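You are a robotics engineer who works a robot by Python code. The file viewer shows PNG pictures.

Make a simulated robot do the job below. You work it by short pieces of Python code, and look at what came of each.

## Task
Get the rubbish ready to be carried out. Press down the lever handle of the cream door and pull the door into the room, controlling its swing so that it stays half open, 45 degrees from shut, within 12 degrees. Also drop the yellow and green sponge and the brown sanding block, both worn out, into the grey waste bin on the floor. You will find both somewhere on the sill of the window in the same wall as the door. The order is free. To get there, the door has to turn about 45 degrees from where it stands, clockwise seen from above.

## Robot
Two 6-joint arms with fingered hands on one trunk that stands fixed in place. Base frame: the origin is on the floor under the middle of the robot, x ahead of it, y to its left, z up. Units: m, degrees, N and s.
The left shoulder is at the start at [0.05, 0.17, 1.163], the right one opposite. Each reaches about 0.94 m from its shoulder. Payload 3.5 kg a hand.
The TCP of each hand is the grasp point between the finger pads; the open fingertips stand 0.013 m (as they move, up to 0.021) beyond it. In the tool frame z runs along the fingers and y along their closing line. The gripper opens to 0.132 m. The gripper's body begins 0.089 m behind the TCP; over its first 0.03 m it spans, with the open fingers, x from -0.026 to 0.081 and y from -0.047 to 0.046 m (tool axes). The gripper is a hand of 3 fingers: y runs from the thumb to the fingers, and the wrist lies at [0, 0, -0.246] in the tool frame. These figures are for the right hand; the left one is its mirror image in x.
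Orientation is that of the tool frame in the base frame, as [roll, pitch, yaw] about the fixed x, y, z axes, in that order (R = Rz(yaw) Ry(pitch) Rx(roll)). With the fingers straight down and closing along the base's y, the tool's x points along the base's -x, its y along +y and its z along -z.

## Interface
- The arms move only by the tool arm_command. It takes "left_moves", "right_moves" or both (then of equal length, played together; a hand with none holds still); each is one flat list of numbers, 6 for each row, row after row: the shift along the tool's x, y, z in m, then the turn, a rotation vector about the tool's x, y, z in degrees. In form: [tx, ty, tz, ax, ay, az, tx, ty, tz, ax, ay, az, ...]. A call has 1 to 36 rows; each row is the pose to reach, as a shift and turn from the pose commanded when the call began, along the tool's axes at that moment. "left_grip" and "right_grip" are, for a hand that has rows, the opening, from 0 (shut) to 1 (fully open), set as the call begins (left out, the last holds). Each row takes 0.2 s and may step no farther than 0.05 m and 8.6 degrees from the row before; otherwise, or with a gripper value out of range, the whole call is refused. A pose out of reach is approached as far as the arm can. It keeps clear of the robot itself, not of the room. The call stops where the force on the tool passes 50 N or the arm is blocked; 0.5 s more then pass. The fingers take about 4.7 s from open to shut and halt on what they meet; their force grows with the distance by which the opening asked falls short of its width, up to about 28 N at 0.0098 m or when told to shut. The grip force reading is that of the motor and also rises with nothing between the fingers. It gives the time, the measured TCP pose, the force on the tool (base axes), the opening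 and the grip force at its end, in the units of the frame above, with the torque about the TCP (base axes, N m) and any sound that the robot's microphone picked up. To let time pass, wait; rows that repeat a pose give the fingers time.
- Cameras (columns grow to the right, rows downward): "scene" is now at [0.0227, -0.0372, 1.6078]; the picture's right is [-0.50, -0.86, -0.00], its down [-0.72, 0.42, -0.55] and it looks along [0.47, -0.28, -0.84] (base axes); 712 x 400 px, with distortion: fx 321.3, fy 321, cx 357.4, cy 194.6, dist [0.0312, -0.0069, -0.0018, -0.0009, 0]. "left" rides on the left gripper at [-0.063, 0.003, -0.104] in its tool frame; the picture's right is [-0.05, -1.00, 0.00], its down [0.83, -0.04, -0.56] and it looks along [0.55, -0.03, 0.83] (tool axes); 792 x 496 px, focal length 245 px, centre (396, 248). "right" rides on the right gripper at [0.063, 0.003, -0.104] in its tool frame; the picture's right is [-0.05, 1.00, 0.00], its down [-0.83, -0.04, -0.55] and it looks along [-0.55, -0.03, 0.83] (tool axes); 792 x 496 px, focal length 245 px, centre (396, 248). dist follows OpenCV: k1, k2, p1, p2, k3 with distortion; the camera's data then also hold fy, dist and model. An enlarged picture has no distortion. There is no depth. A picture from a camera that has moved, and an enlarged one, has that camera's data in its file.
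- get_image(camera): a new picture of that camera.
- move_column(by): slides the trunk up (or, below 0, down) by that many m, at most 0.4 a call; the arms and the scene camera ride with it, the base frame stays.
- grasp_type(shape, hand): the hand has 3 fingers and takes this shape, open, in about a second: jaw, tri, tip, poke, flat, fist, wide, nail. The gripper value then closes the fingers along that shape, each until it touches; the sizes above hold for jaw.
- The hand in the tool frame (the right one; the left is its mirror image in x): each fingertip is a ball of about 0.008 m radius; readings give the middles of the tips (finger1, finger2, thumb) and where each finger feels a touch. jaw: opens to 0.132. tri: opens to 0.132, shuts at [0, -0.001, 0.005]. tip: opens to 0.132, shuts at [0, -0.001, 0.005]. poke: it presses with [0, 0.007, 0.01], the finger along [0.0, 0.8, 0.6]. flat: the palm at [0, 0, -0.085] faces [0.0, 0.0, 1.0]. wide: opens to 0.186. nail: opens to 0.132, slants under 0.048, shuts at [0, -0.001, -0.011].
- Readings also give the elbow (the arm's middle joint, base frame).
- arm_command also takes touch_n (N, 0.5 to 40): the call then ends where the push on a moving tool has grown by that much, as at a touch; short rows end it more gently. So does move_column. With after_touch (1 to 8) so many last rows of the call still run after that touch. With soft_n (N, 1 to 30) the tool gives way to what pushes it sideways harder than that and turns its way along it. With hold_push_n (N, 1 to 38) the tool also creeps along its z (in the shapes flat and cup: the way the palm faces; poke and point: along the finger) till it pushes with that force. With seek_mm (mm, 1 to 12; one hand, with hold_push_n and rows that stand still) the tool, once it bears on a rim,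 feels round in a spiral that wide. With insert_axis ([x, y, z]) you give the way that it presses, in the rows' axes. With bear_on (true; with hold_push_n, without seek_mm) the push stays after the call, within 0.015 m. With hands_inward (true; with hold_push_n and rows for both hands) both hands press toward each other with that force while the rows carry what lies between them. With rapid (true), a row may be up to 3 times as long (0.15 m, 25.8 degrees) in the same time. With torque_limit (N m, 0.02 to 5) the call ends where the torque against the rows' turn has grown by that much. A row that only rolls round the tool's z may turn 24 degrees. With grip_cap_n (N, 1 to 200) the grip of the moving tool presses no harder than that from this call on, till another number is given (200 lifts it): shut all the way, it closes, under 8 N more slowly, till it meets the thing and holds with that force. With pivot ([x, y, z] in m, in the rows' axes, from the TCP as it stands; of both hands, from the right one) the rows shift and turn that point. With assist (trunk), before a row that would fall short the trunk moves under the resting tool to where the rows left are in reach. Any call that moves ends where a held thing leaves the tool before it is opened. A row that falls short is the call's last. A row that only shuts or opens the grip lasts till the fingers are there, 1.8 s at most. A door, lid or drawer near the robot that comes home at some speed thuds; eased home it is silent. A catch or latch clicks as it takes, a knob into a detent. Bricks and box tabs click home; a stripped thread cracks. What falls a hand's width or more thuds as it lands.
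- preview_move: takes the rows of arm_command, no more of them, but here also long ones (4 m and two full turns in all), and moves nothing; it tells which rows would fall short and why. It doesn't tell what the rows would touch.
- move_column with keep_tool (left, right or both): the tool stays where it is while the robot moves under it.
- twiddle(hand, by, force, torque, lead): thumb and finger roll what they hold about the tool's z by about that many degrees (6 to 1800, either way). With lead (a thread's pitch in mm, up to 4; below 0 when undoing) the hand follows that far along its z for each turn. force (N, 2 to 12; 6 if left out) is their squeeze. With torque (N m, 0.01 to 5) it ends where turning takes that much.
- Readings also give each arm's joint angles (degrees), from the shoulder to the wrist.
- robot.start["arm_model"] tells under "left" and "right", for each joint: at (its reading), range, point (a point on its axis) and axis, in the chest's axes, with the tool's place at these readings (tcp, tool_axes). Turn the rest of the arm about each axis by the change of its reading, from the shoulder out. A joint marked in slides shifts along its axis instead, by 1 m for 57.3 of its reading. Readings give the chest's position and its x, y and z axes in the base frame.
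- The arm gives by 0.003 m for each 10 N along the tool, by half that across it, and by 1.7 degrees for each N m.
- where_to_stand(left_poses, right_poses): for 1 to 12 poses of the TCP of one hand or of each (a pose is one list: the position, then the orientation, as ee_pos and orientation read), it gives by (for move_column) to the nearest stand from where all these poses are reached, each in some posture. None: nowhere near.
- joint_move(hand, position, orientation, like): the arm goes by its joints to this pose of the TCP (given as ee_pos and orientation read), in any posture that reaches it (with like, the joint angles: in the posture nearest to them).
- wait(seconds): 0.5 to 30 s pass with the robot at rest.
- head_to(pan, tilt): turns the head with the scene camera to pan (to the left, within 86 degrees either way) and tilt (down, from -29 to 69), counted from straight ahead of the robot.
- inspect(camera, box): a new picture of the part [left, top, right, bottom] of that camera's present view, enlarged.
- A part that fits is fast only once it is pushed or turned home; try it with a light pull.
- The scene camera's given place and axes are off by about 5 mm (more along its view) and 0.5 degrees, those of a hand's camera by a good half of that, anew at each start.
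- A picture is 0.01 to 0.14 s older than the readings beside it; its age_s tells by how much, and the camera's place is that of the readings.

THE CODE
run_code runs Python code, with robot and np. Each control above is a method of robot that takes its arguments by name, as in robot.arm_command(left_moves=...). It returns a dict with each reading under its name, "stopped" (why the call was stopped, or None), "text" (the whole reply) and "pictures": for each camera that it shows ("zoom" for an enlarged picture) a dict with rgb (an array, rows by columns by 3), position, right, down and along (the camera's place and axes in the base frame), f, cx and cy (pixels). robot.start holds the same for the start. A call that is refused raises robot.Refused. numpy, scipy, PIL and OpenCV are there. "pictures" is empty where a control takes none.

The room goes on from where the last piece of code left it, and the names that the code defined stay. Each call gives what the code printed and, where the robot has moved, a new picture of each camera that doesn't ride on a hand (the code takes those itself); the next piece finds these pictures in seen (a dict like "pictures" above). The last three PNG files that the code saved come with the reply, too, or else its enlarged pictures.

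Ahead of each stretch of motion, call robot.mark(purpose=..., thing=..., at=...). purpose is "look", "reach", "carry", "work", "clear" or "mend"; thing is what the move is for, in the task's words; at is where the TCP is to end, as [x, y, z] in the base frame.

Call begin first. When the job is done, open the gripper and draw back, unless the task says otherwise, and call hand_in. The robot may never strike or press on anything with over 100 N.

Request:
begin()

```text
The code runs in /workdir/runs/start0.
clock: 0.0
left_ee_pos: [0.6609, 0.0409, 1.0751]
left_orientation: [-180.0, 0.0, 179.9]
left_contact_force: [-0.2, 0.3, 0.3]
left_moment: [0.01, -0.01, 0.0]
left_gripper_width: 0.1321
left_grip_force: 0.1
left_shape: jaw
left_fingertips: [[-0.012, 0.075, 0.0052], [0.0121, 0.0739, 0.0051], [-0.001, -0.0752, 0.0039]]
left_joint angles: [-12.0, 104.2, 0.0, 12.9, 0.0, -104.2, 101.9]
left_elbow: [0.5645, 0.062, 1.2979]
right_ee_pos: [0.5069, -0.4393, 1.0747]
right_orientation: [180.0, 0.0, 179.9]
right_contact_force: [0.3, -0.6, 0.1]
right_moment: [-0.02, 0.0, 0.0]
right_gripper_width: 0.1321
right_grip_force: 0.1
right_shape: jaw
right_fingertips: [[0.0121, 0.074, 0.0049], [-0.0123, 0.074, 0.0053], [-0.0003, -0.0756, 0.0036]]
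right_joint angles: [30.4, 106.7, 0.0, 7.6, 0.0, -106.7, -120.4]
right_elbow: [0.4248, -0.388, 1.2902]
trunk travel left (down, up): [-0.648, 0.062]
chest position: [0.0011, -0.0006, 1.1626]
chest axes: [[1.0, 0.0, -0.0002], [0.0, 1.0, 0.0005], [0.0002, -0.0005, 1.0]]
head pan, tilt: [-30.3, 56.7]
at 0 s; pictures: scene
```

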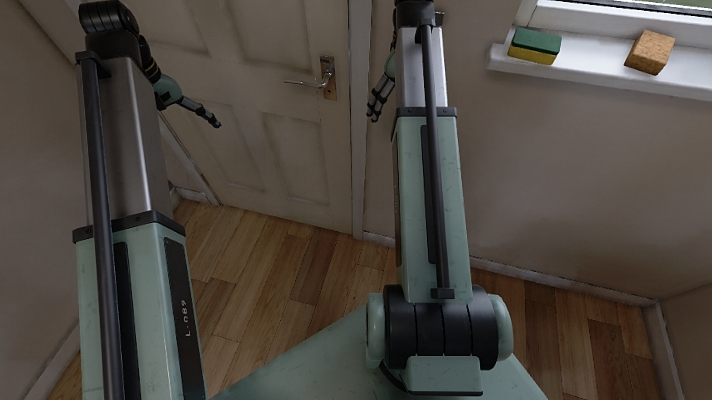

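```python
import json
from PIL import Image
s=robot.start
for k,v in s.items():
    if k not in('pictures','text'): print(k, v)
for k,p in s['pictures'].items():
    print(k,{a:b for a,b in p.items() if a!='rgb'})
P0=s['pictures']['scene']
Image.fromarray(P0['rgb']).resize((1424,800),Image.LANCZOS).save('s0.png')
for c in('left','right'):
    r=robot.get_image(camera=c)
    p=r['pictures'][c]
    print({a:b for a,b in p.items() if a!='rgb'})
    globals()['P0'+c]=p
    Image.fromarray(p['rgb']).save(c+'0.png')
```

```text
stopped None
clock 0.0
left_ee_pos [0.6609, 0.0409, 1.0751]
left_orientation [-180.0, 0.0, 179.9]
left_contact_force [-0.2, 0.3, 0.3]
left_moment [0.01, -0.01, 0.0]
left_gripper_width 0.1321
left_grip_force 0.1
left_shape jaw
left_fingertips [[-0.012, 0.075, 0.0052], [0.0121, 0.0739, 0.0051], [-0.001, -0.0752, 0.0039]]
left_joint angles [-12.0, 104.2, 0.0, 12.9, 0.0, -104.2, 101.9]
left_elbow [0.5645, 0.062, 1.2979]
right_ee_pos [0.5069, -0.4393, 1.0747]
right_orientation [180.0, 0.0, 179.9]
right_contact_force [0.3, -0.6, 0.1]
right_moment [-0.02, 0.0, 0.0]
right_gripper_width 0.1321
right_grip_force 0.1
right_shape jaw
right_fingertips [[0.0121, 0.074, 0.0049], [-0.0123, 0.074, 0.0053], [-0.0003, -0.0756, 0.0036]]
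right_joint angles [30.4, 106.7, 0.0, 7.6, 0.0, -106.7, -120.4]
right_elbow [0.4248, -0.388, 1.2902]
trunk travel left (down, up) [-0.648, 0.062]
chest position [0.0011, -0.0006, 1.1626]
chest axes [[1.0, 0.0, -0.0002], [0.0, 1.0, 0.0005], [0.0002, -0.0005, 1.0]]
head pan, tilt [-30.3, 56.7]
arm_model {'left': {'at': [-11.95, 104.23, 0.01, 12.88, 0.0, -104.23, 101.95], 'range': [[-107.0, 107.0], [38.0, 138.0], [0.0, 0.0], [0.0, 16.0], [-164.0, 164.0], [-115.0, 115.0], [-172.0, 172.0]], 'point': [[0.0498, 0.1705, -0.1294], [0.0498, 0.1705, 0.0006], [0.3342, 0.1103, 0.0745], [0.5664, 0.0612, 0.1347], [0.5664, 0.0612, 0.1347], [0.6612, 0.0412, 0.1594], [0.6613, 0.0411, 0.0944]], 'axis': [[-0.0002, 0.0005, 1.0], [-0.2071, -0.9783, 0.0004], [0.0, 0.0, 0.0], [0.9482, -0.2006, 0.2461], [-0.9482, 0.2006, -0.2461], [-0.2071, -0.9783, 0.0004], [-0.0002, 0.0004, 1.0]], 'slides': [False, False, False, True, False, False, False], 'tcp': [0.6613, 0.0411, -0.087], 'tool_axes': [[-1.0, 0.0, -0.0002], [0.0, 1.0, -0.0004], [0.0002, -0.0004, -1.0]]}, 'right': {'at': [30.4, 106.67, 0.0, 7.6, 0.0, -106.68, -120.39], 'range': [[-107.0, 107.0], [38.0, 138.0], [0.0, 0.0], [0.0, 16.0], [-164.0, 164.0], [-115.0, 115.0], [-172.0, 172.0]], 'point': [[0.0498, -0.1695, -0.1292], [0.0498, -0.1695, 0.0008], [0.2976, -0.3148, 0.087], [0.4237, -0.3888, 0.1308], [0.4237, -0.3888, 0.1308], [0.5063, -0.4372, 0.1595], [0.5063, -0.4373, 0.0945]], 'axis': [[0.0002, -0.0005, -1.0], [-0.506, -0.8625, 0.0003], [0.0, 0.0, 0.0], [0.8262, -0.4846, 0.2873], [0.8262, -0.4846, 0.2873], [-0.506, -0.8625, 0.0003], [0.0001, -0.0005, -1.0]], 'slides': [False, False, False, True, False, False, False], 'tcp': [0.5064, -0.4374, -0.0868], 'tool_axes': [[-1.0, 0.0, -0.0001], [0.0, 1.0, -0.0005], [0.0001, -0.0005, -1.0]]}}
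scene {'position': array([ 0.0227, -0.0372,  1.6078]), 'right': array([-5.045e-01, -8.634e-01, -3.000e-04]), 'down': array([-0.722 ,  0.422 , -0.5483]), 'along': array([ 0.4736, -0.2764, -0.8363]), 'f': 321.3, 'cx': 357.4, 'cy': 194.6, 'fy': 321.0, 'dist': array([ 0.0312, -0.0069, -0.0018, -0.0009,  0.    ]), 'model': 'radial', 'age_s': 0.087}
right {'position': array([ 0.4435, -0.4344,  1.1793]), 'right': array([5.300e-02, 9.985e-01, 9.000e-04]), 'down': array([ 0.8309, -0.0446,  0.5547]), 'along': array([ 0.554 , -0.0286, -0.832 ]), 'f': 244.6, 'cx': 396.0, 'cy': 248.0, 'age_s': 0.093}
left {'position': array([0.7242, 0.0443, 1.1781]), 'right': array([ 4.890e-02, -9.989e-01,  2.000e-04]), 'down': array([-0.8316, -0.0407,  0.5539]), 'along': array([-0.5532, -0.0273, -0.8326]), 'f': 244.6, 'cx': 396.0, 'cy': 248.0, 'age_s': 0.071}
{'position': array([0.7242, 0.0443, 1.1781]), 'right': array([ 4.890e-02, -9.989e-01,  2.000e-04]), 'down': array([-0.8316, -0.0407,  0.5539]), 'along': array([-0.5532, -0.0273, -0.8326]), 'f': 244.6, 'cx': 396.0, 'cy': 248.0, 'age_s': 0.071}
{'position': array([ 0.4435, -0.4344,  1.1793]), 'right': array([5.300e-02, 9.985e-01, 9.000e-04]), 'down': array([ 0.8309, -0.0446,  0.5547]), 'along': array([ 0.554 , -0.0286, -0.832 ]), 'f': 244.6, 'cx': 396.0, 'cy': 248.0, 'age_s': 0.093}
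at 0 s; pictures: s0.png, left0.png, right0.png
```

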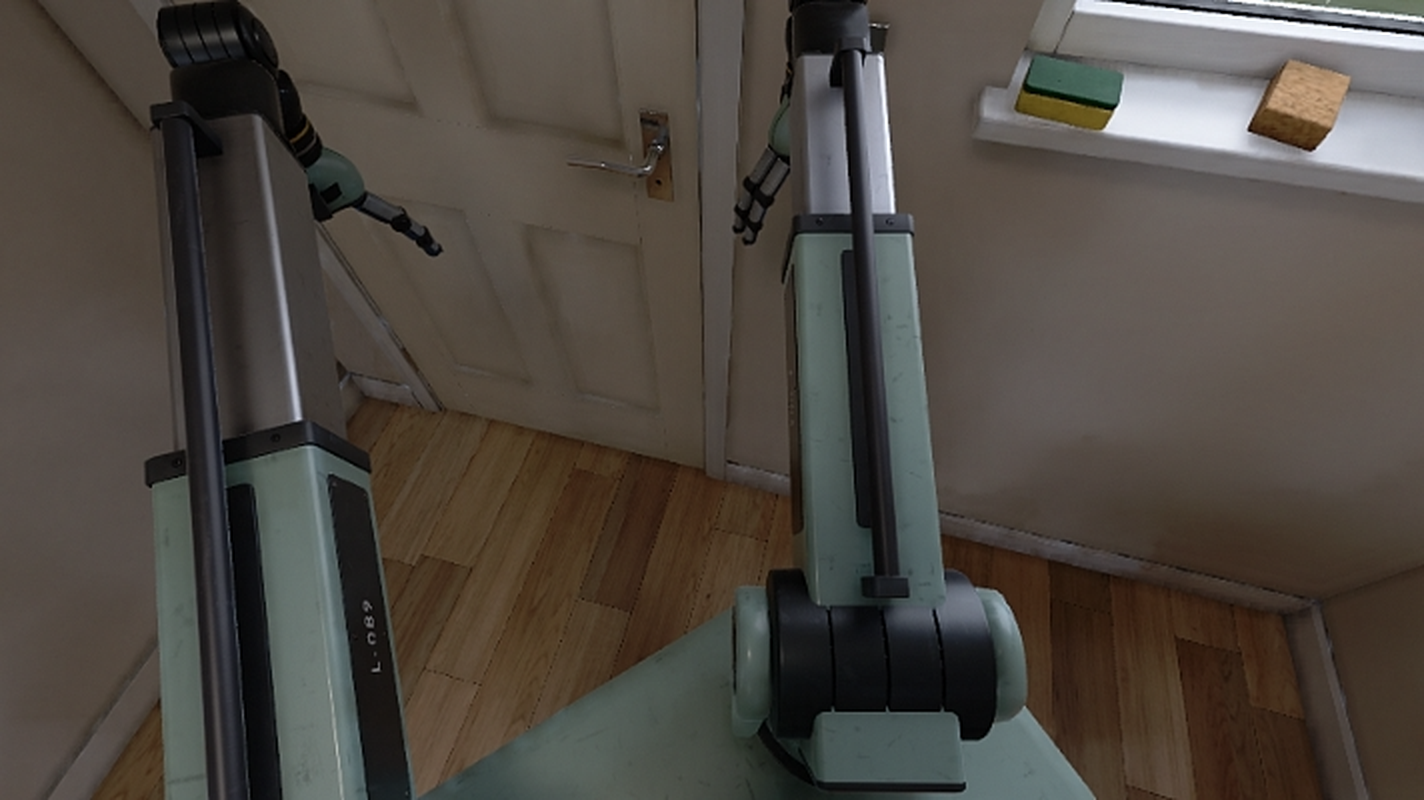

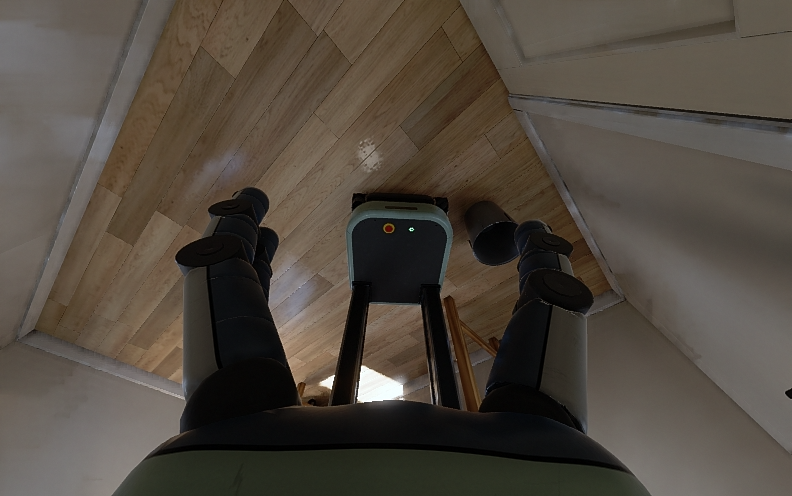

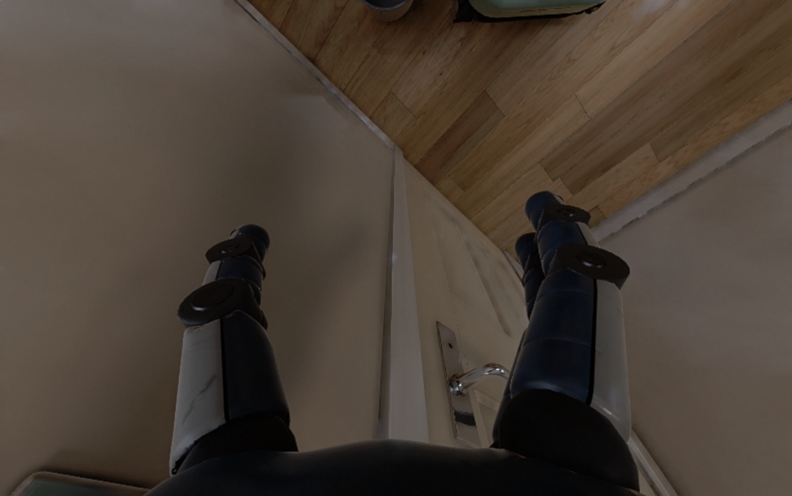

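```python
import cv2
from scipy.spatial.transform import Rotation as Rot
np.set_printoptions(precision=4,suppress=True)
def ray(p,u,v):
    f=p['f'];fy=p.get('fy',f)
    if p.get('dist') is not None:
        K=np.array([[f,0,p['cx']],[0,fy,p['cy']],[0,0,1.]])
        x,y=cv2.undistortPoints(np.array([[[u,v]]],float),K,np.array(p['dist'],float))[0,0]
    else: x,y=(u-p['cx'])/f,(v-p['cy'])/fy
    d=np.array(p['along'])+x*np.array(p['right'])+y*np.array(p['down'])
    return np.array(p['position']),d/np.linalg.norm(d)
def onz(p,u,v,z=0):
    o,d=ray(p,u,v); return o+d*(z-o[2])/d[2]
def onplane(p,u,v,pt,n):
    o,d=ray(p,u,v); return o+d*((np.array(pt)-o)@n)/(d@n)
def proj(p,X):
    X=np.atleast_2d(X)-p['position']
    c=np.stack([X@p['right'],X@p['down'],X@p['along']],1)
    f=p['f'];fy=p.get('fy',f)
    K=np.array([[f,0,p['cx']],[0,fy,p['cy']],[0,0,1.]])
    d=np.array(p['dist'],float) if p.get('dist') is not None else np.zeros(5)
    return cv2.projectPoints(c,np.zeros(3),np.zeros(3),K,d)[0][:,0]
def tri(*obs):
    A=np.zeros((3,3));b=np.zeros(3);rs=[]
    for p,u,v in obs:
        o,d=ray(p,u,v);M=np.eye(3)-np.outer(d,d);A+=M;b+=M@o;rs.append((o,M))
    X=np.linalg.solve(A,b)
    return X,[round(float(np.linalg.norm(M@(X-o))),4) for o,M in rs]
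for n,(u,v) in dict(hinge=(445,411),doorR=(703,469),frameR=(724,481),skirt1=(785,496),sk2=(945,537),sk3=(1283,616),corner=(365,398),leftsk=(160,700),leftsk2=(90,797)).items():
    print(n,onz(P0,u/2,v/2))
print('left cam')
for n,(u,v) in dict(binb=(483,215),frame=(511,104),corner=(612,291),door=(460,3),l1=(176,2),l2=(36,329)).items():
    print(n,onz(P0left,u,v))
print(tri((P0,659/2,144/2),(P0right,455,385)))
z=robot.inspect(camera='scene',box=[270,40,370,110]); Zh=z['pictures']['zoom']
print({a:b for a,b in Zh.items() if a!='rgb'},Zh['rgb'].shape)
z=robot.inspect(camera='scene',box=[480,0,712,120]); Zs=z['pictures']['zoom']
z=robot.inspect(camera='right',box=[400,300,560,460]); Zr=z['pictures']['zoom']
```

```text
hinge [1.2631 0.1475 0.    ]
doorR [ 0.7215 -0.4071  0.    ]
frameR [ 0.6609 -0.4387  0.    ]
skirt1 [ 0.5399 -0.5581  0.    ]
sk2 [ 0.2361 -0.8521  0.    ]
sk3 [-0.3151 -1.413   0.    ]
corner [1.4238 0.3342 0.    ]
leftsk [0.8382 0.9189 0.    ]
leftsk2 [0.7096 1.0577 0.    ]
left cam
binb [ 0.1741 -0.4454  0.    ]
frame [ 0.6829 -0.4366 -0.    ]
corner [-0.3275 -1.4247  0.    ]
door [ 0.9726 -0.1662  0.    ]
l1 [0.9269 0.8174 0.    ]
l2 [-0.9094  2.6371  0.    ]
(array([ 0.7641, -0.3765,  1.0181]), [0.0006, 0.0006])
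{'position': array([ 0.0227, -0.0372,  1.6078]), 'right': array([-0.5045, -0.8634, -0.0003]), 'down': array([-0.722 ,  0.422 , -0.5483]), 'along': array([ 0.4736, -0.2764, -0.8363]), 'f': 1847.1, 'cx': 569.5, 'cy': 881.4, 'age_s': 0.087} (398, 712, 3)
at 0 s; pictures: 004_zoom.png, 005_zoom.png, 006_zoom.png
```

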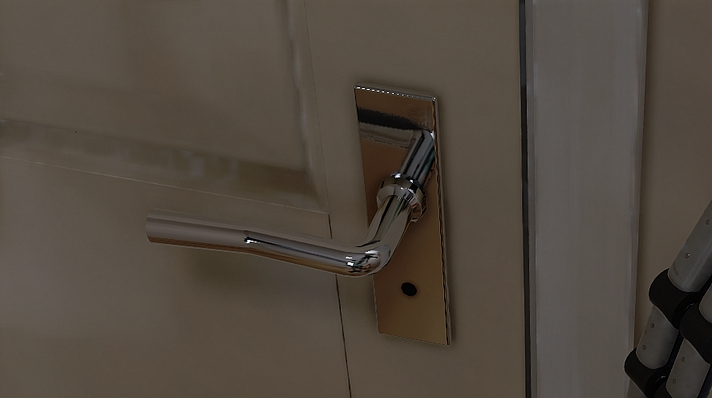

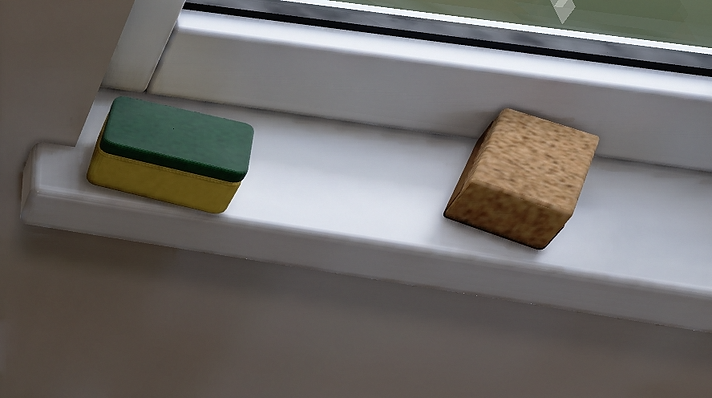

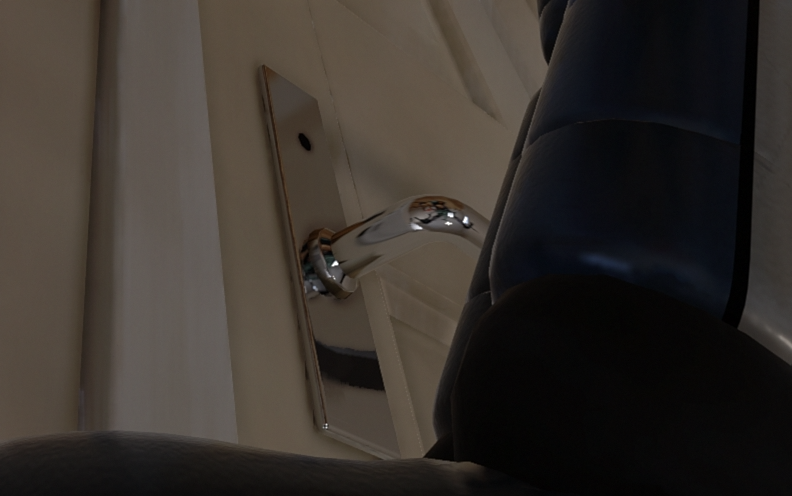

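```python
Zb=robot.inspect(camera='left',box=[430,180,570,290])['pictures']['zoom']
Zb2=robot.inspect(camera='right',box=[320,0,480,100])['pictures']['zoom']
Zhinge=robot.inspect(camera='scene',box=[150,150,270,230])['pictures']['zoom']
Zfoot=robot.inspect(camera='scene',box=[290,190,410,270])['pictures']['zoom']
Zsp=robot.inspect(camera='scene',box=[475,10,593,80])['pictures']['zoom']
Zbl=robot.inspect(camera='scene',box=[590,15,708,85])['pictures']['zoom']
def save(p,n,g=1.0,sc=1):
    a=(255*(p['rgb']/255.)**g).astype(np.uint8)
    im=Image.fromarray(a)
    if sc!=1: im=im.resize((im.width*sc,im.height*sc),Image.LANCZOS)
    im.save(n)
save(Zb,'b1.png',0.6);save(Zb2,'b2.png',0.6)
robot.mark(purpose='look',thing='sill of the window',at=[0.507,-0.439,1.075])
r=robot.head_to(pan=-72,tilt=40)
print(r['text'])
P1=robot.get_image(camera='scene')['pictures']['scene']
print({a:b for a,b in P1.items() if a!='rgb'})
save(P1,'s1.png',0.8,2)
```

```text
clock: 1.5
left_ee_pos: [0.6611, 0.0404, 1.0753]
left_orientation: [179.9, 0.0, 179.9]
left_contact_force: [0.5, -0.1, 0.3]
left_moment: [-0.02, -0.02, 0.0]
left_gripper_width: 0.1321
left_grip_force: 0.1
left_shape: jaw
left_fingertips: [[-0.012, 0.075, 0.0052], [0.0121, 0.0739, 0.0051], [-0.001, -0.0752, 0.0039]]
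left_joint angles: [-12.0, 104.2, 0.0, 12.9, 0.0, -104.3, 102.0]
left_elbow: [0.5666, 0.0607, 1.2957]
right_ee_pos: [0.5068, -0.4395, 1.0747]
right_orientation: [180.0, 0.0, 179.9]
right_contact_force: [-0.4, 1.4, 0.5]
right_moment: [0.0, -0.03, 0.01]
right_gripper_width: 0.1321
right_grip_force: 0.0
right_shape: jaw
right_fingertips: [[0.0121, 0.074, 0.0049], [-0.0123, 0.074, 0.0053], [-0.0003, -0.0756, 0.0036]]
right_joint angles: [30.4, 106.7, 0.0, 7.6, 0.0, -106.7, -120.4]
right_elbow: [0.4236, -0.39, 1.2907]
trunk travel left (down, up): [-0.648, 0.062]
chest position: [0.0011, -0.0006, 1.1626]
chest axes: [[1.0, 0.0, -0.0002], [0.0, 1.0, 0.0005], [0.0002, -0.0005, 1.0]]
head pan, tilt: [-72.0, 40.0]
{'position': array([-0.0125, -0.0842,  1.6313]), 'right': array([-0.9509, -0.3094,  0.    ]), 'down': array([-0.199 ,  0.6114, -0.7659]), 'along': array([ 0.237 , -0.7283, -0.6429]), 'f': 321.3, 'cx': 357.4, 'cy': 194.6, 'fy': 321.0, 'dist': array([ 0.0312, -0.0069, -0.0018, -0.0009,  0.    ]), 'model': 'radial', 'age_s': 0.07}
at 1 s; pictures: scene, b1.png, b2.png, s1.png
```

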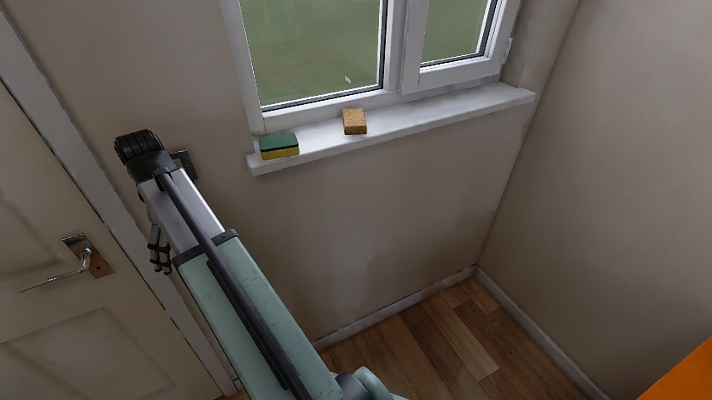

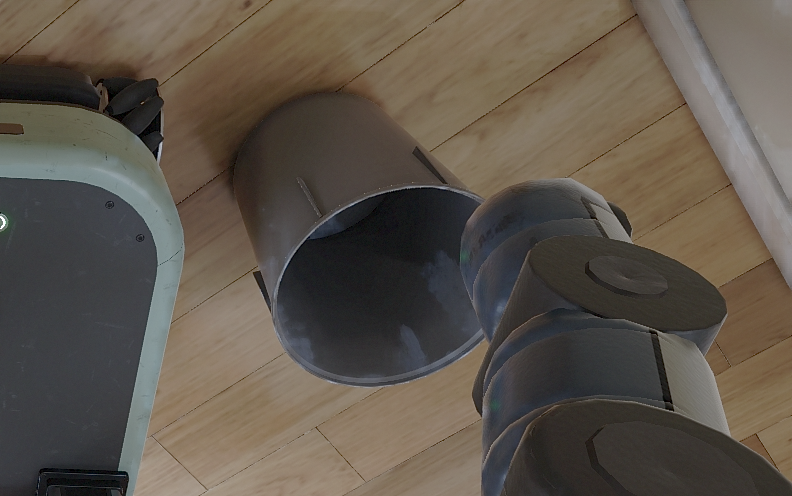

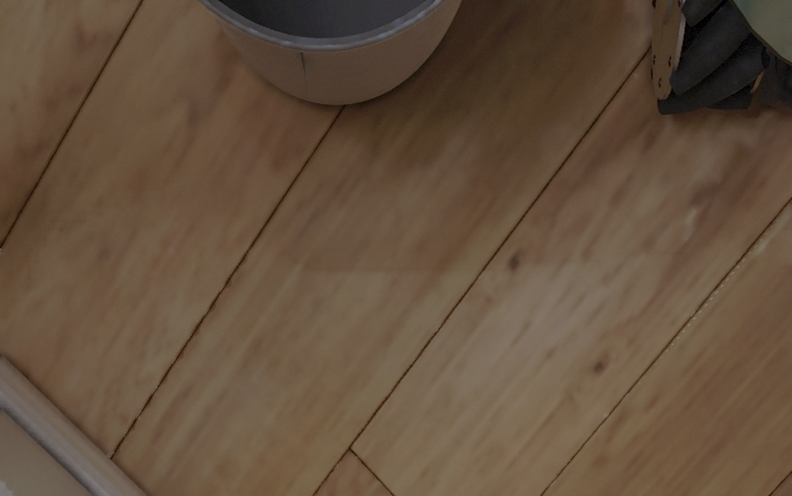

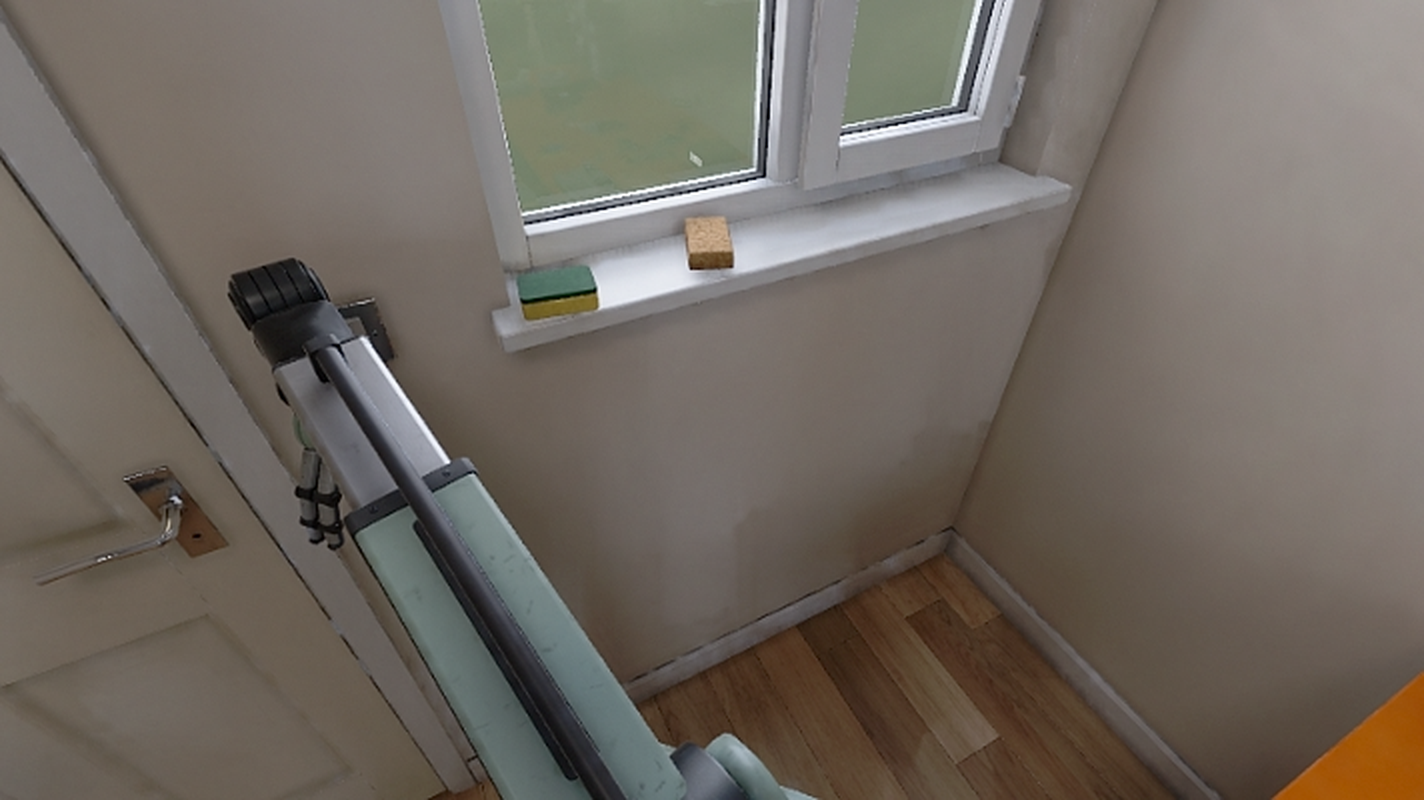

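```python
Zsp1=robot.inspect(camera='scene',box=[225,110,343,180])['pictures']['zoom']
Zbl1=robot.inspect(camera='scene',box=[300,85,418,155])['pictures']['zoom']
Zh1=robot.inspect(camera='scene',box=[5,225,135,298])['pictures']['zoom']
def stack(ps,n,g=0.7,sc=2):
    a=np.concatenate([p['rgb'] for p in ps],0)
    save({'rgb':a},n,g,sc)
stack([Zsp,Zsp1],'a.png');stack([Zbl,Zbl1],'b.png');stack([Zh,Zh1],'c.png',0.6)
print(Zsp['rgb'].shape,Zsp1['rgb'].shape,Zbl['rgb'].shape,Zh['rgb'].shape)
```

```text
(398, 712, 3) (398, 712, 3) (398, 712, 3) (398, 712, 3)
at 1 s; pictures: a.png, b.png, c.png
```

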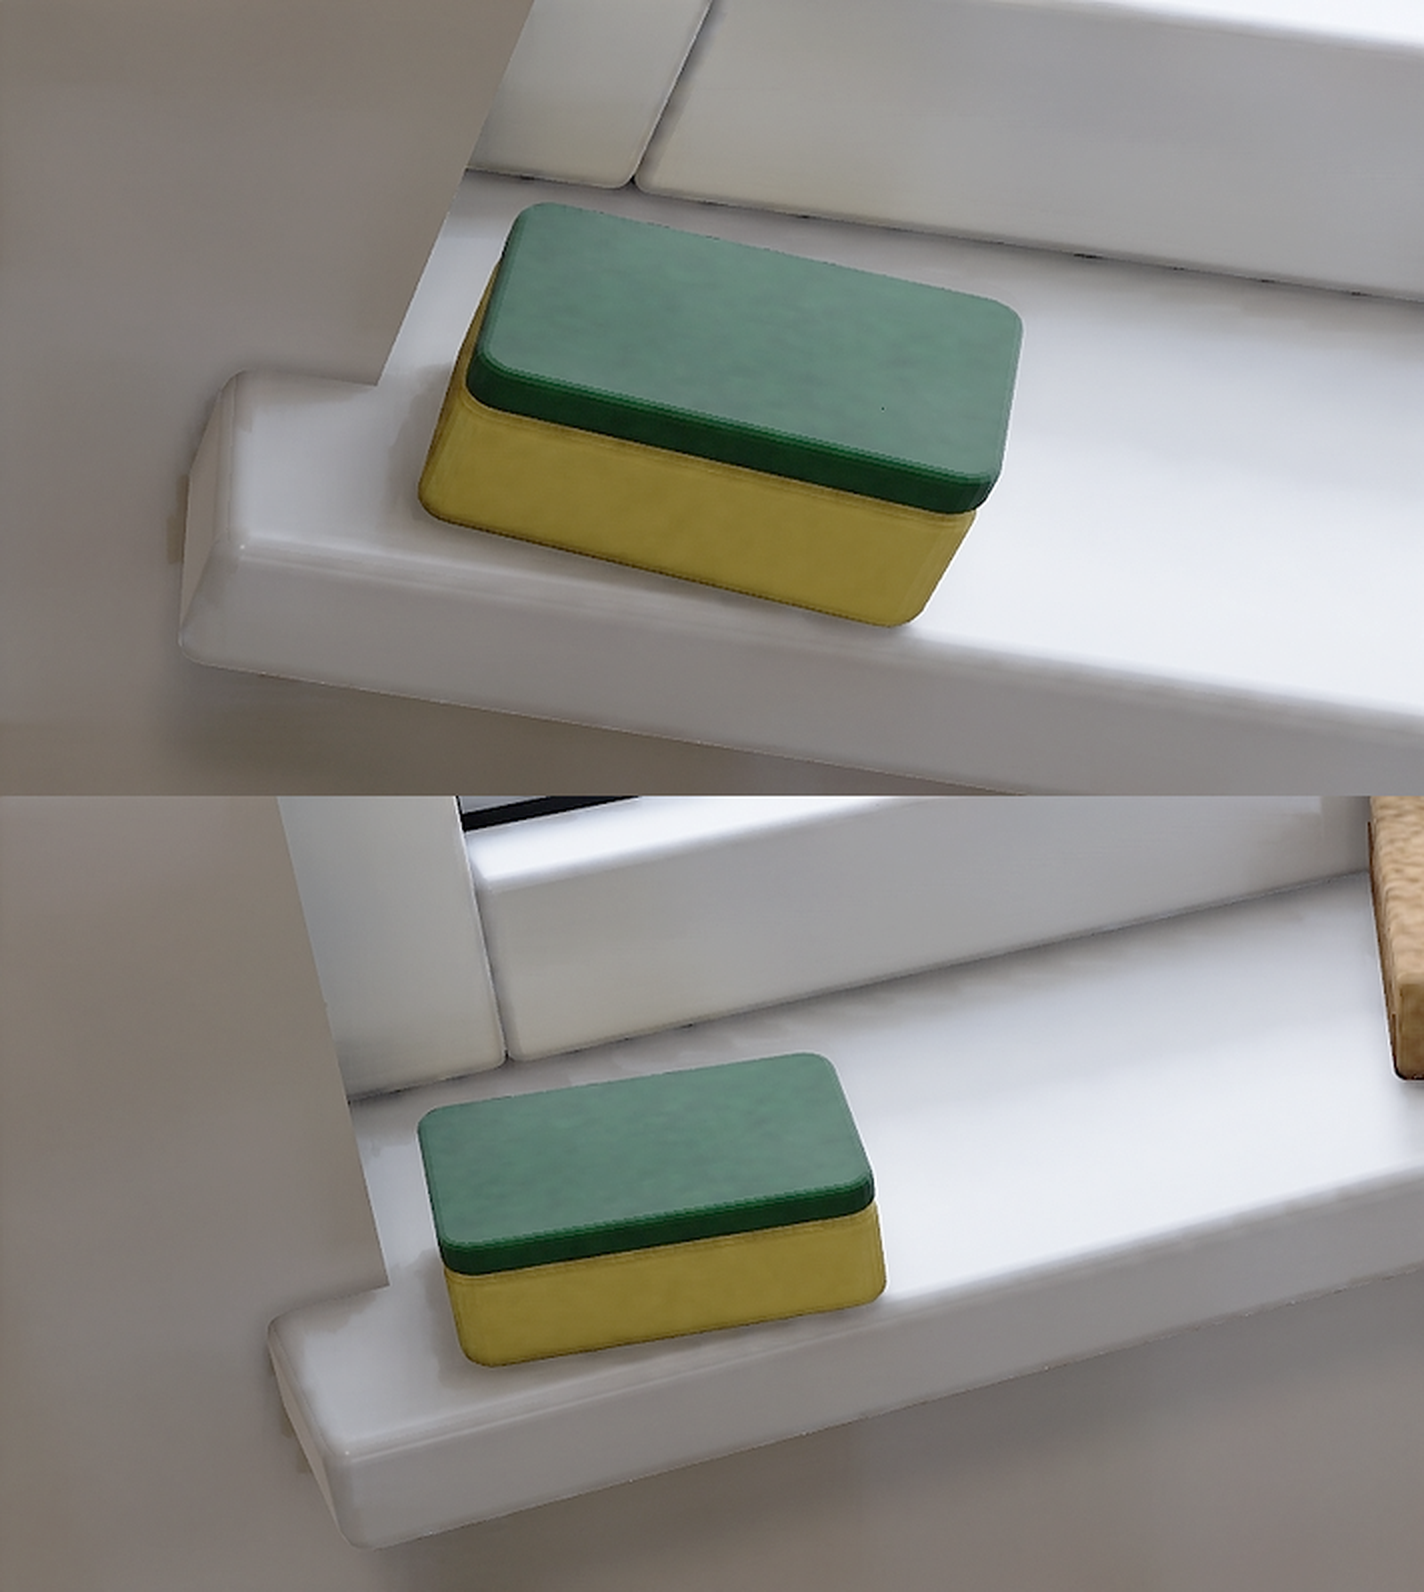

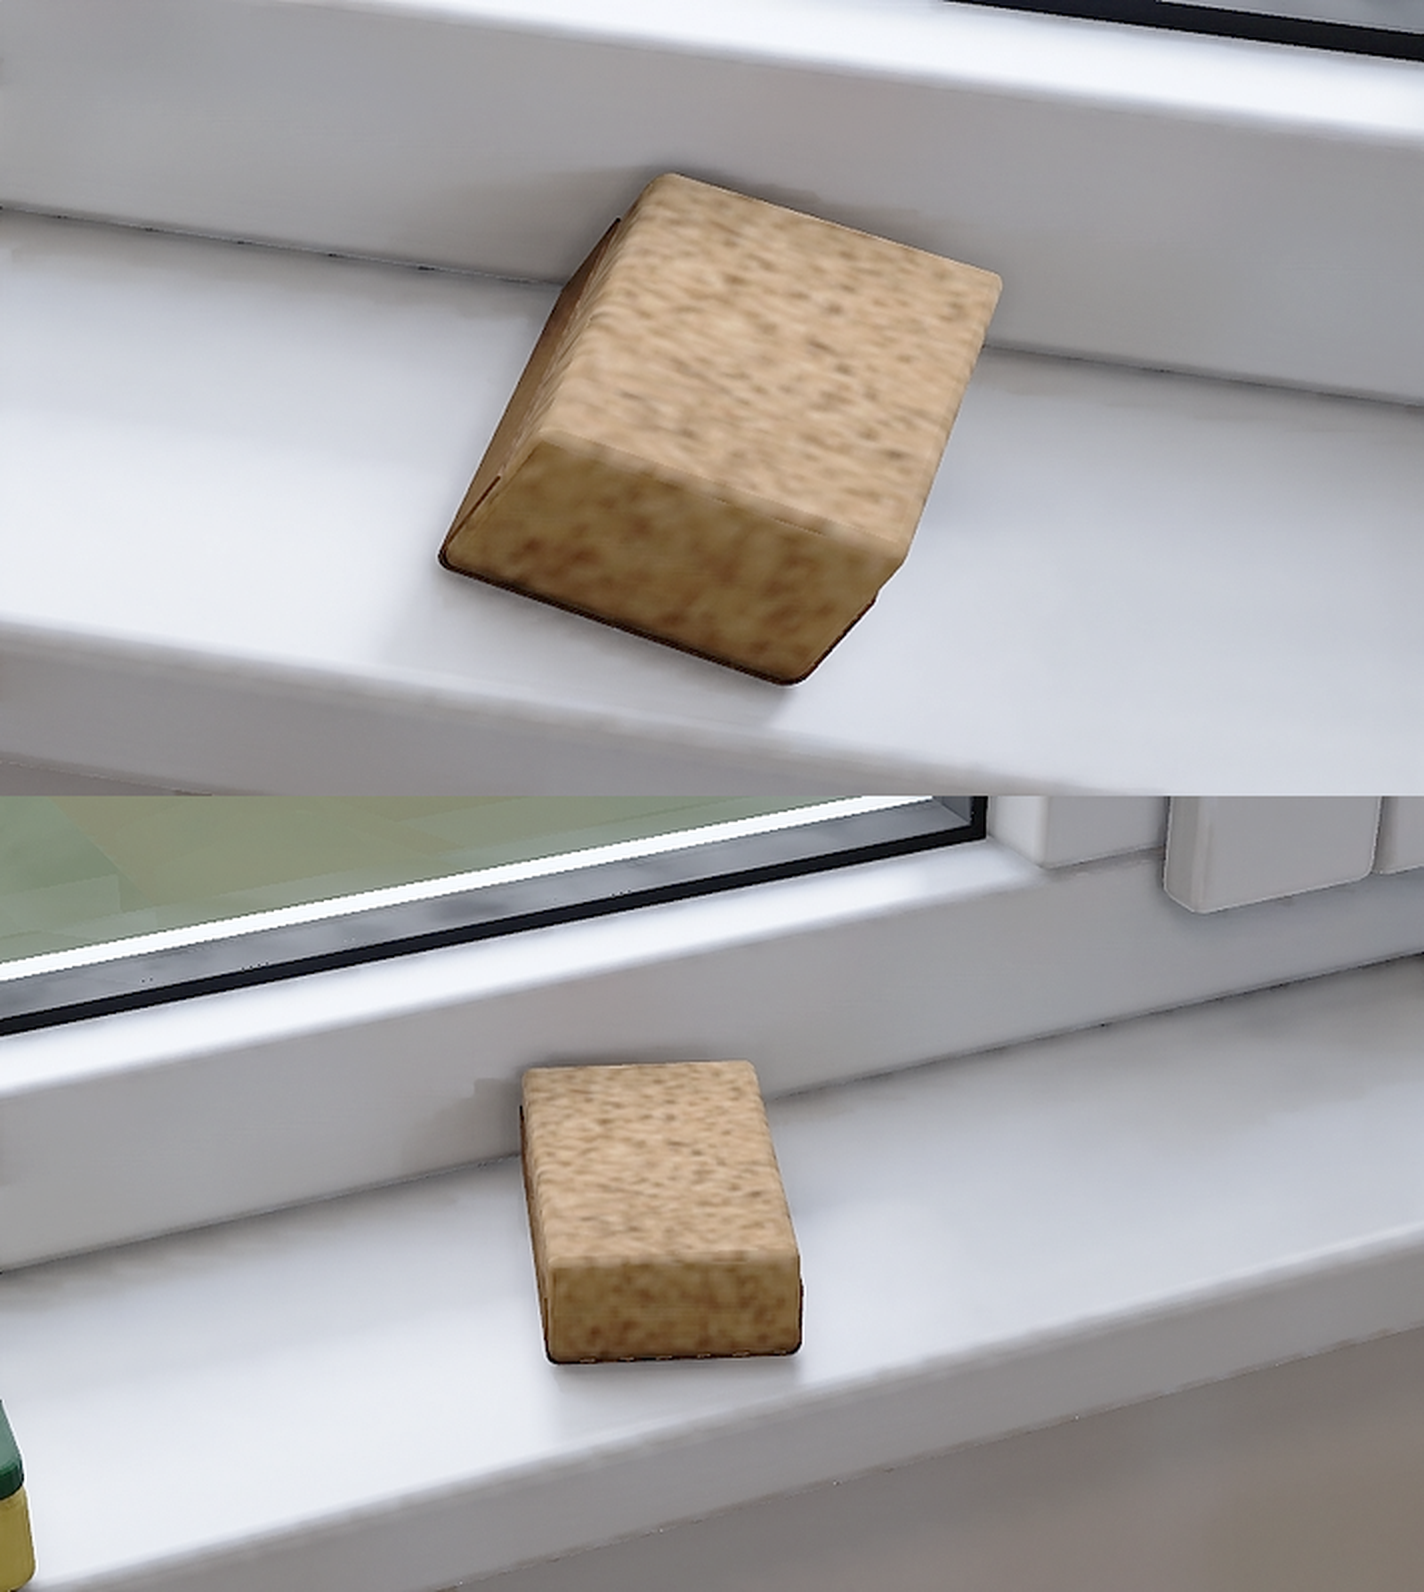

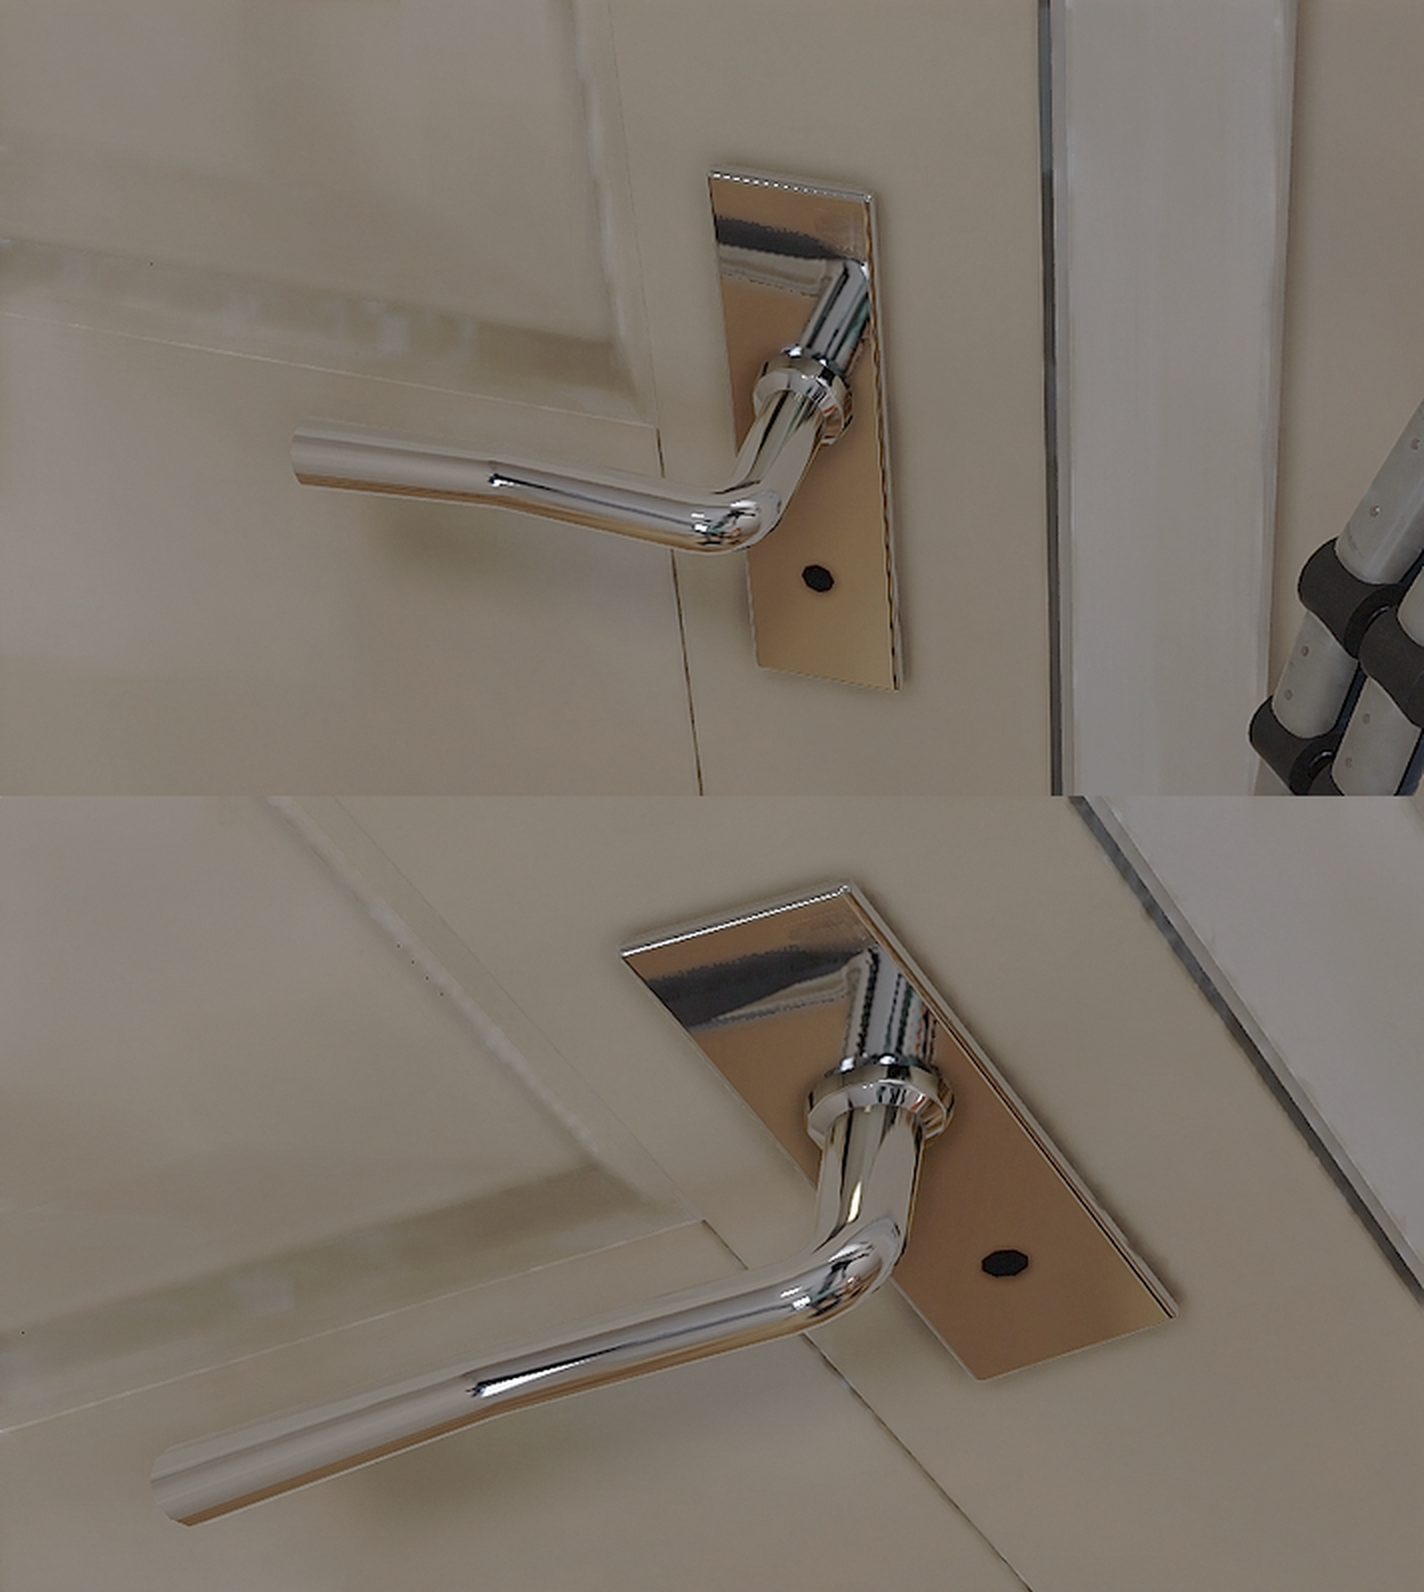

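```python
def A(p,u,v): return (p,u/2,v/2)
def B(p,u,v): return (p,u/2,(v-796)/2)
U=np.array([1,1,0])/2**.5; N=np.array([-1,1,0])/2**.5; Z=np.array([0,0,1.])
def w(X): return np.array([X@U,X@N,X[2]])
def W(a,b,c): return a*U+b*N+c*Z
def show(n,*o):
    X,e=tri(*o);print(n,X,'wall',w(X),e);return X
show('key',A(Zh,818,578),B(Zh1,1005,1263),(Zr,305,141))
show('key2',A(Zh,818,578),B(Zh1,1005,1263))
show('plTR',A(Zh,868,198),B(Zh1,846,888),(Zr,325,427))
show('plBR',A(Zh,896,688),B(Zh1,1173,1316),(Zr,264,66))
show('plBL',A(Zh,759,666),B(Zh1,978,1380),(Zr,317,99))
show('panel',A(Zh,657,430),B(Zh1,705,1221),(Zr,372,253))
show('collar',A(Zh,798,407),B(Zh1,876,1121),(Zr,333,262))
show('tip',A(Zh,297,451),B(Zh1,170,1486))
show('kink',A(Zh,497,472),B(Zh1,485,1378))
show('reveal',A(Zsp,377,386),B(Zsp1,388,1285))
show('sillcorner',A(Zsp,242,547),B(Zsp1,347,1453))
show('frame',A(Zsp,633,180),B(Zsp1,506,1055))
for n,X in dict(hinge=[1.2631,.1475,0],doorR=[.7215,-.4071,0],fr=[.6609,-.4387,0],s1=[.5399,-.5581,0],s2=[.2361,-.8521,0],s3=[-.3151,-1.413,0],c=[1.4238,.3342,0],l=[.8382,.9189,0],l2=[.7096,1.0577,0],l3=[.9269,.8174,0],l4=[-.9094,2.6371,0],f2=[.6829,-.4366,0],c2=[-.3275,-1.4247,0],d2=[.9726,-.1662,0]).items(): print(n,w(np.array(X)))
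# bin
from scipy.optimize import least_squares
rimL=[(275,320),(283,272),(310,232),(350,203),(400,186),(440,186),(475,196),(295,357),(330,379),(370,385),(420,375),(460,355),(480,338)]
rimR=[(205,2),(240,27),(280,42),(320,47),(360,42),(400,28),(440,3)]
def res(q):
    return [np.linalg.norm(onz(p,u,v,q[2])[:2]-q[:2])-q[3] for p,L in((Zb,rimL),(Zb2,rimR)) for u,v in L]
o=least_squares(res,[.17,-.45,.28,.11]);print(o.x,o.fun)
print([onz(Zb2,u,v) for u,v in[(280,88),(340,105),(400,86)]],[onz(Zb,u,v) for u,v in[(235,170),(270,112),(330,92),(375,103)]])
stack([Zhinge,Zfoot],'a.png',0.6)
```

```text
key [ 0.7655 -0.3701  0.9574] wall [ 0.2796 -0.8029  0.9574] [0.0034, 0.0014, 0.0023]
key2 [ 0.7448 -0.3616  0.9739] wall [ 0.271  -0.7824  0.9739] [0.0022, 0.0022]
plTR [ 0.749  -0.3854  1.075 ] wall [ 0.2571 -0.8021  1.075 ] [0.0037, 0.0016, 0.0035]
plBR [ 0.7537 -0.3852  0.9222] wall [ 0.2605 -0.8053  0.9222] [0.0033, 0.0013, 0.0022]
plBL [ 0.7806 -0.3565  0.9229] wall [ 0.2999 -0.804   0.9229] [0.0037, 0.0018, 0.0021]
panel [ 0.7989 -0.3433  0.9928] wall [ 0.3221 -0.8077  0.9928] [0.0035, 0.0011, 0.0029]
collar [ 0.764  -0.3683  1.013 ] wall [ 0.2799 -0.8007  1.013 ] [0.0038, 0.0015, 0.0039]
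tip [ 0.8099 -0.2509  1.0132] wall [ 0.3953 -0.7501  1.0132] [0.0025, 0.0025]
kink [ 0.7623 -0.286   1.0241] wall [ 0.3368 -0.7413  1.0241] [0.0019, 0.0019]
reveal [ 0.4453 -0.6624  1.1855] wall [-0.1536 -0.7833  1.1855] [0.0023, 0.0023]
sillcorner [ 0.4249 -0.6106  1.1792] wall [-0.1313 -0.7322  1.1792] [0.002, 0.002]
frame [ 0.4716 -0.7594  1.187 ] wall [-0.2036 -0.8705  1.187 ] [0.0026, 0.0026]
hinge [ 0.9974 -0.7888  0.    ]
doorR [ 0.2223 -0.798   0.    ]
fr [ 0.1571 -0.7775  0.    ]
s1 [-0.0129 -0.7764  0.    ]
s2 [-0.4356 -0.7695  0.    ]
s3 [-1.222  -0.7763  0.    ]
c [ 1.2431 -0.7705  0.    ]
l [1.2425 0.0571 0.    ]
l2 [1.2497 0.2461 0.    ]
l3 [ 1.2334 -0.0774  0.    ]
l4 [1.2217 2.5078 0.    ]
f2 [ 0.1742 -0.7916  0.    ]
c2 [-1.239  -0.7758  0.    ]
d2 [ 0.5702 -0.8053  0.    ]
[ 0.1534 -0.4486  0.2563  0.1174] [ 0.0001 -0.0011 -0.      0.0004  0.0011  0.0002  0.0005 -0.0007  0.0004
  0.0009 -0.0001  0.0002 -0.0005 -0.0002  0.     -0.0006 -0.0008 -0.0009
 -0.0001  0.0012]
[array([ 0.2413, -0.4918,  0.    ]), array([ 0.2527, -0.4494,  0.    ]), array([ 0.2448, -0.4056,  0.    ])] [array([ 0.1534, -0.3493, -0.    ]), array([ 0.2287, -0.3744, -0.    ]), array([ 0.2562, -0.4371,  0.    ]), array([ 0.2455, -0.4918,  0.    ])]
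at 1 s; pictures: a.png
```

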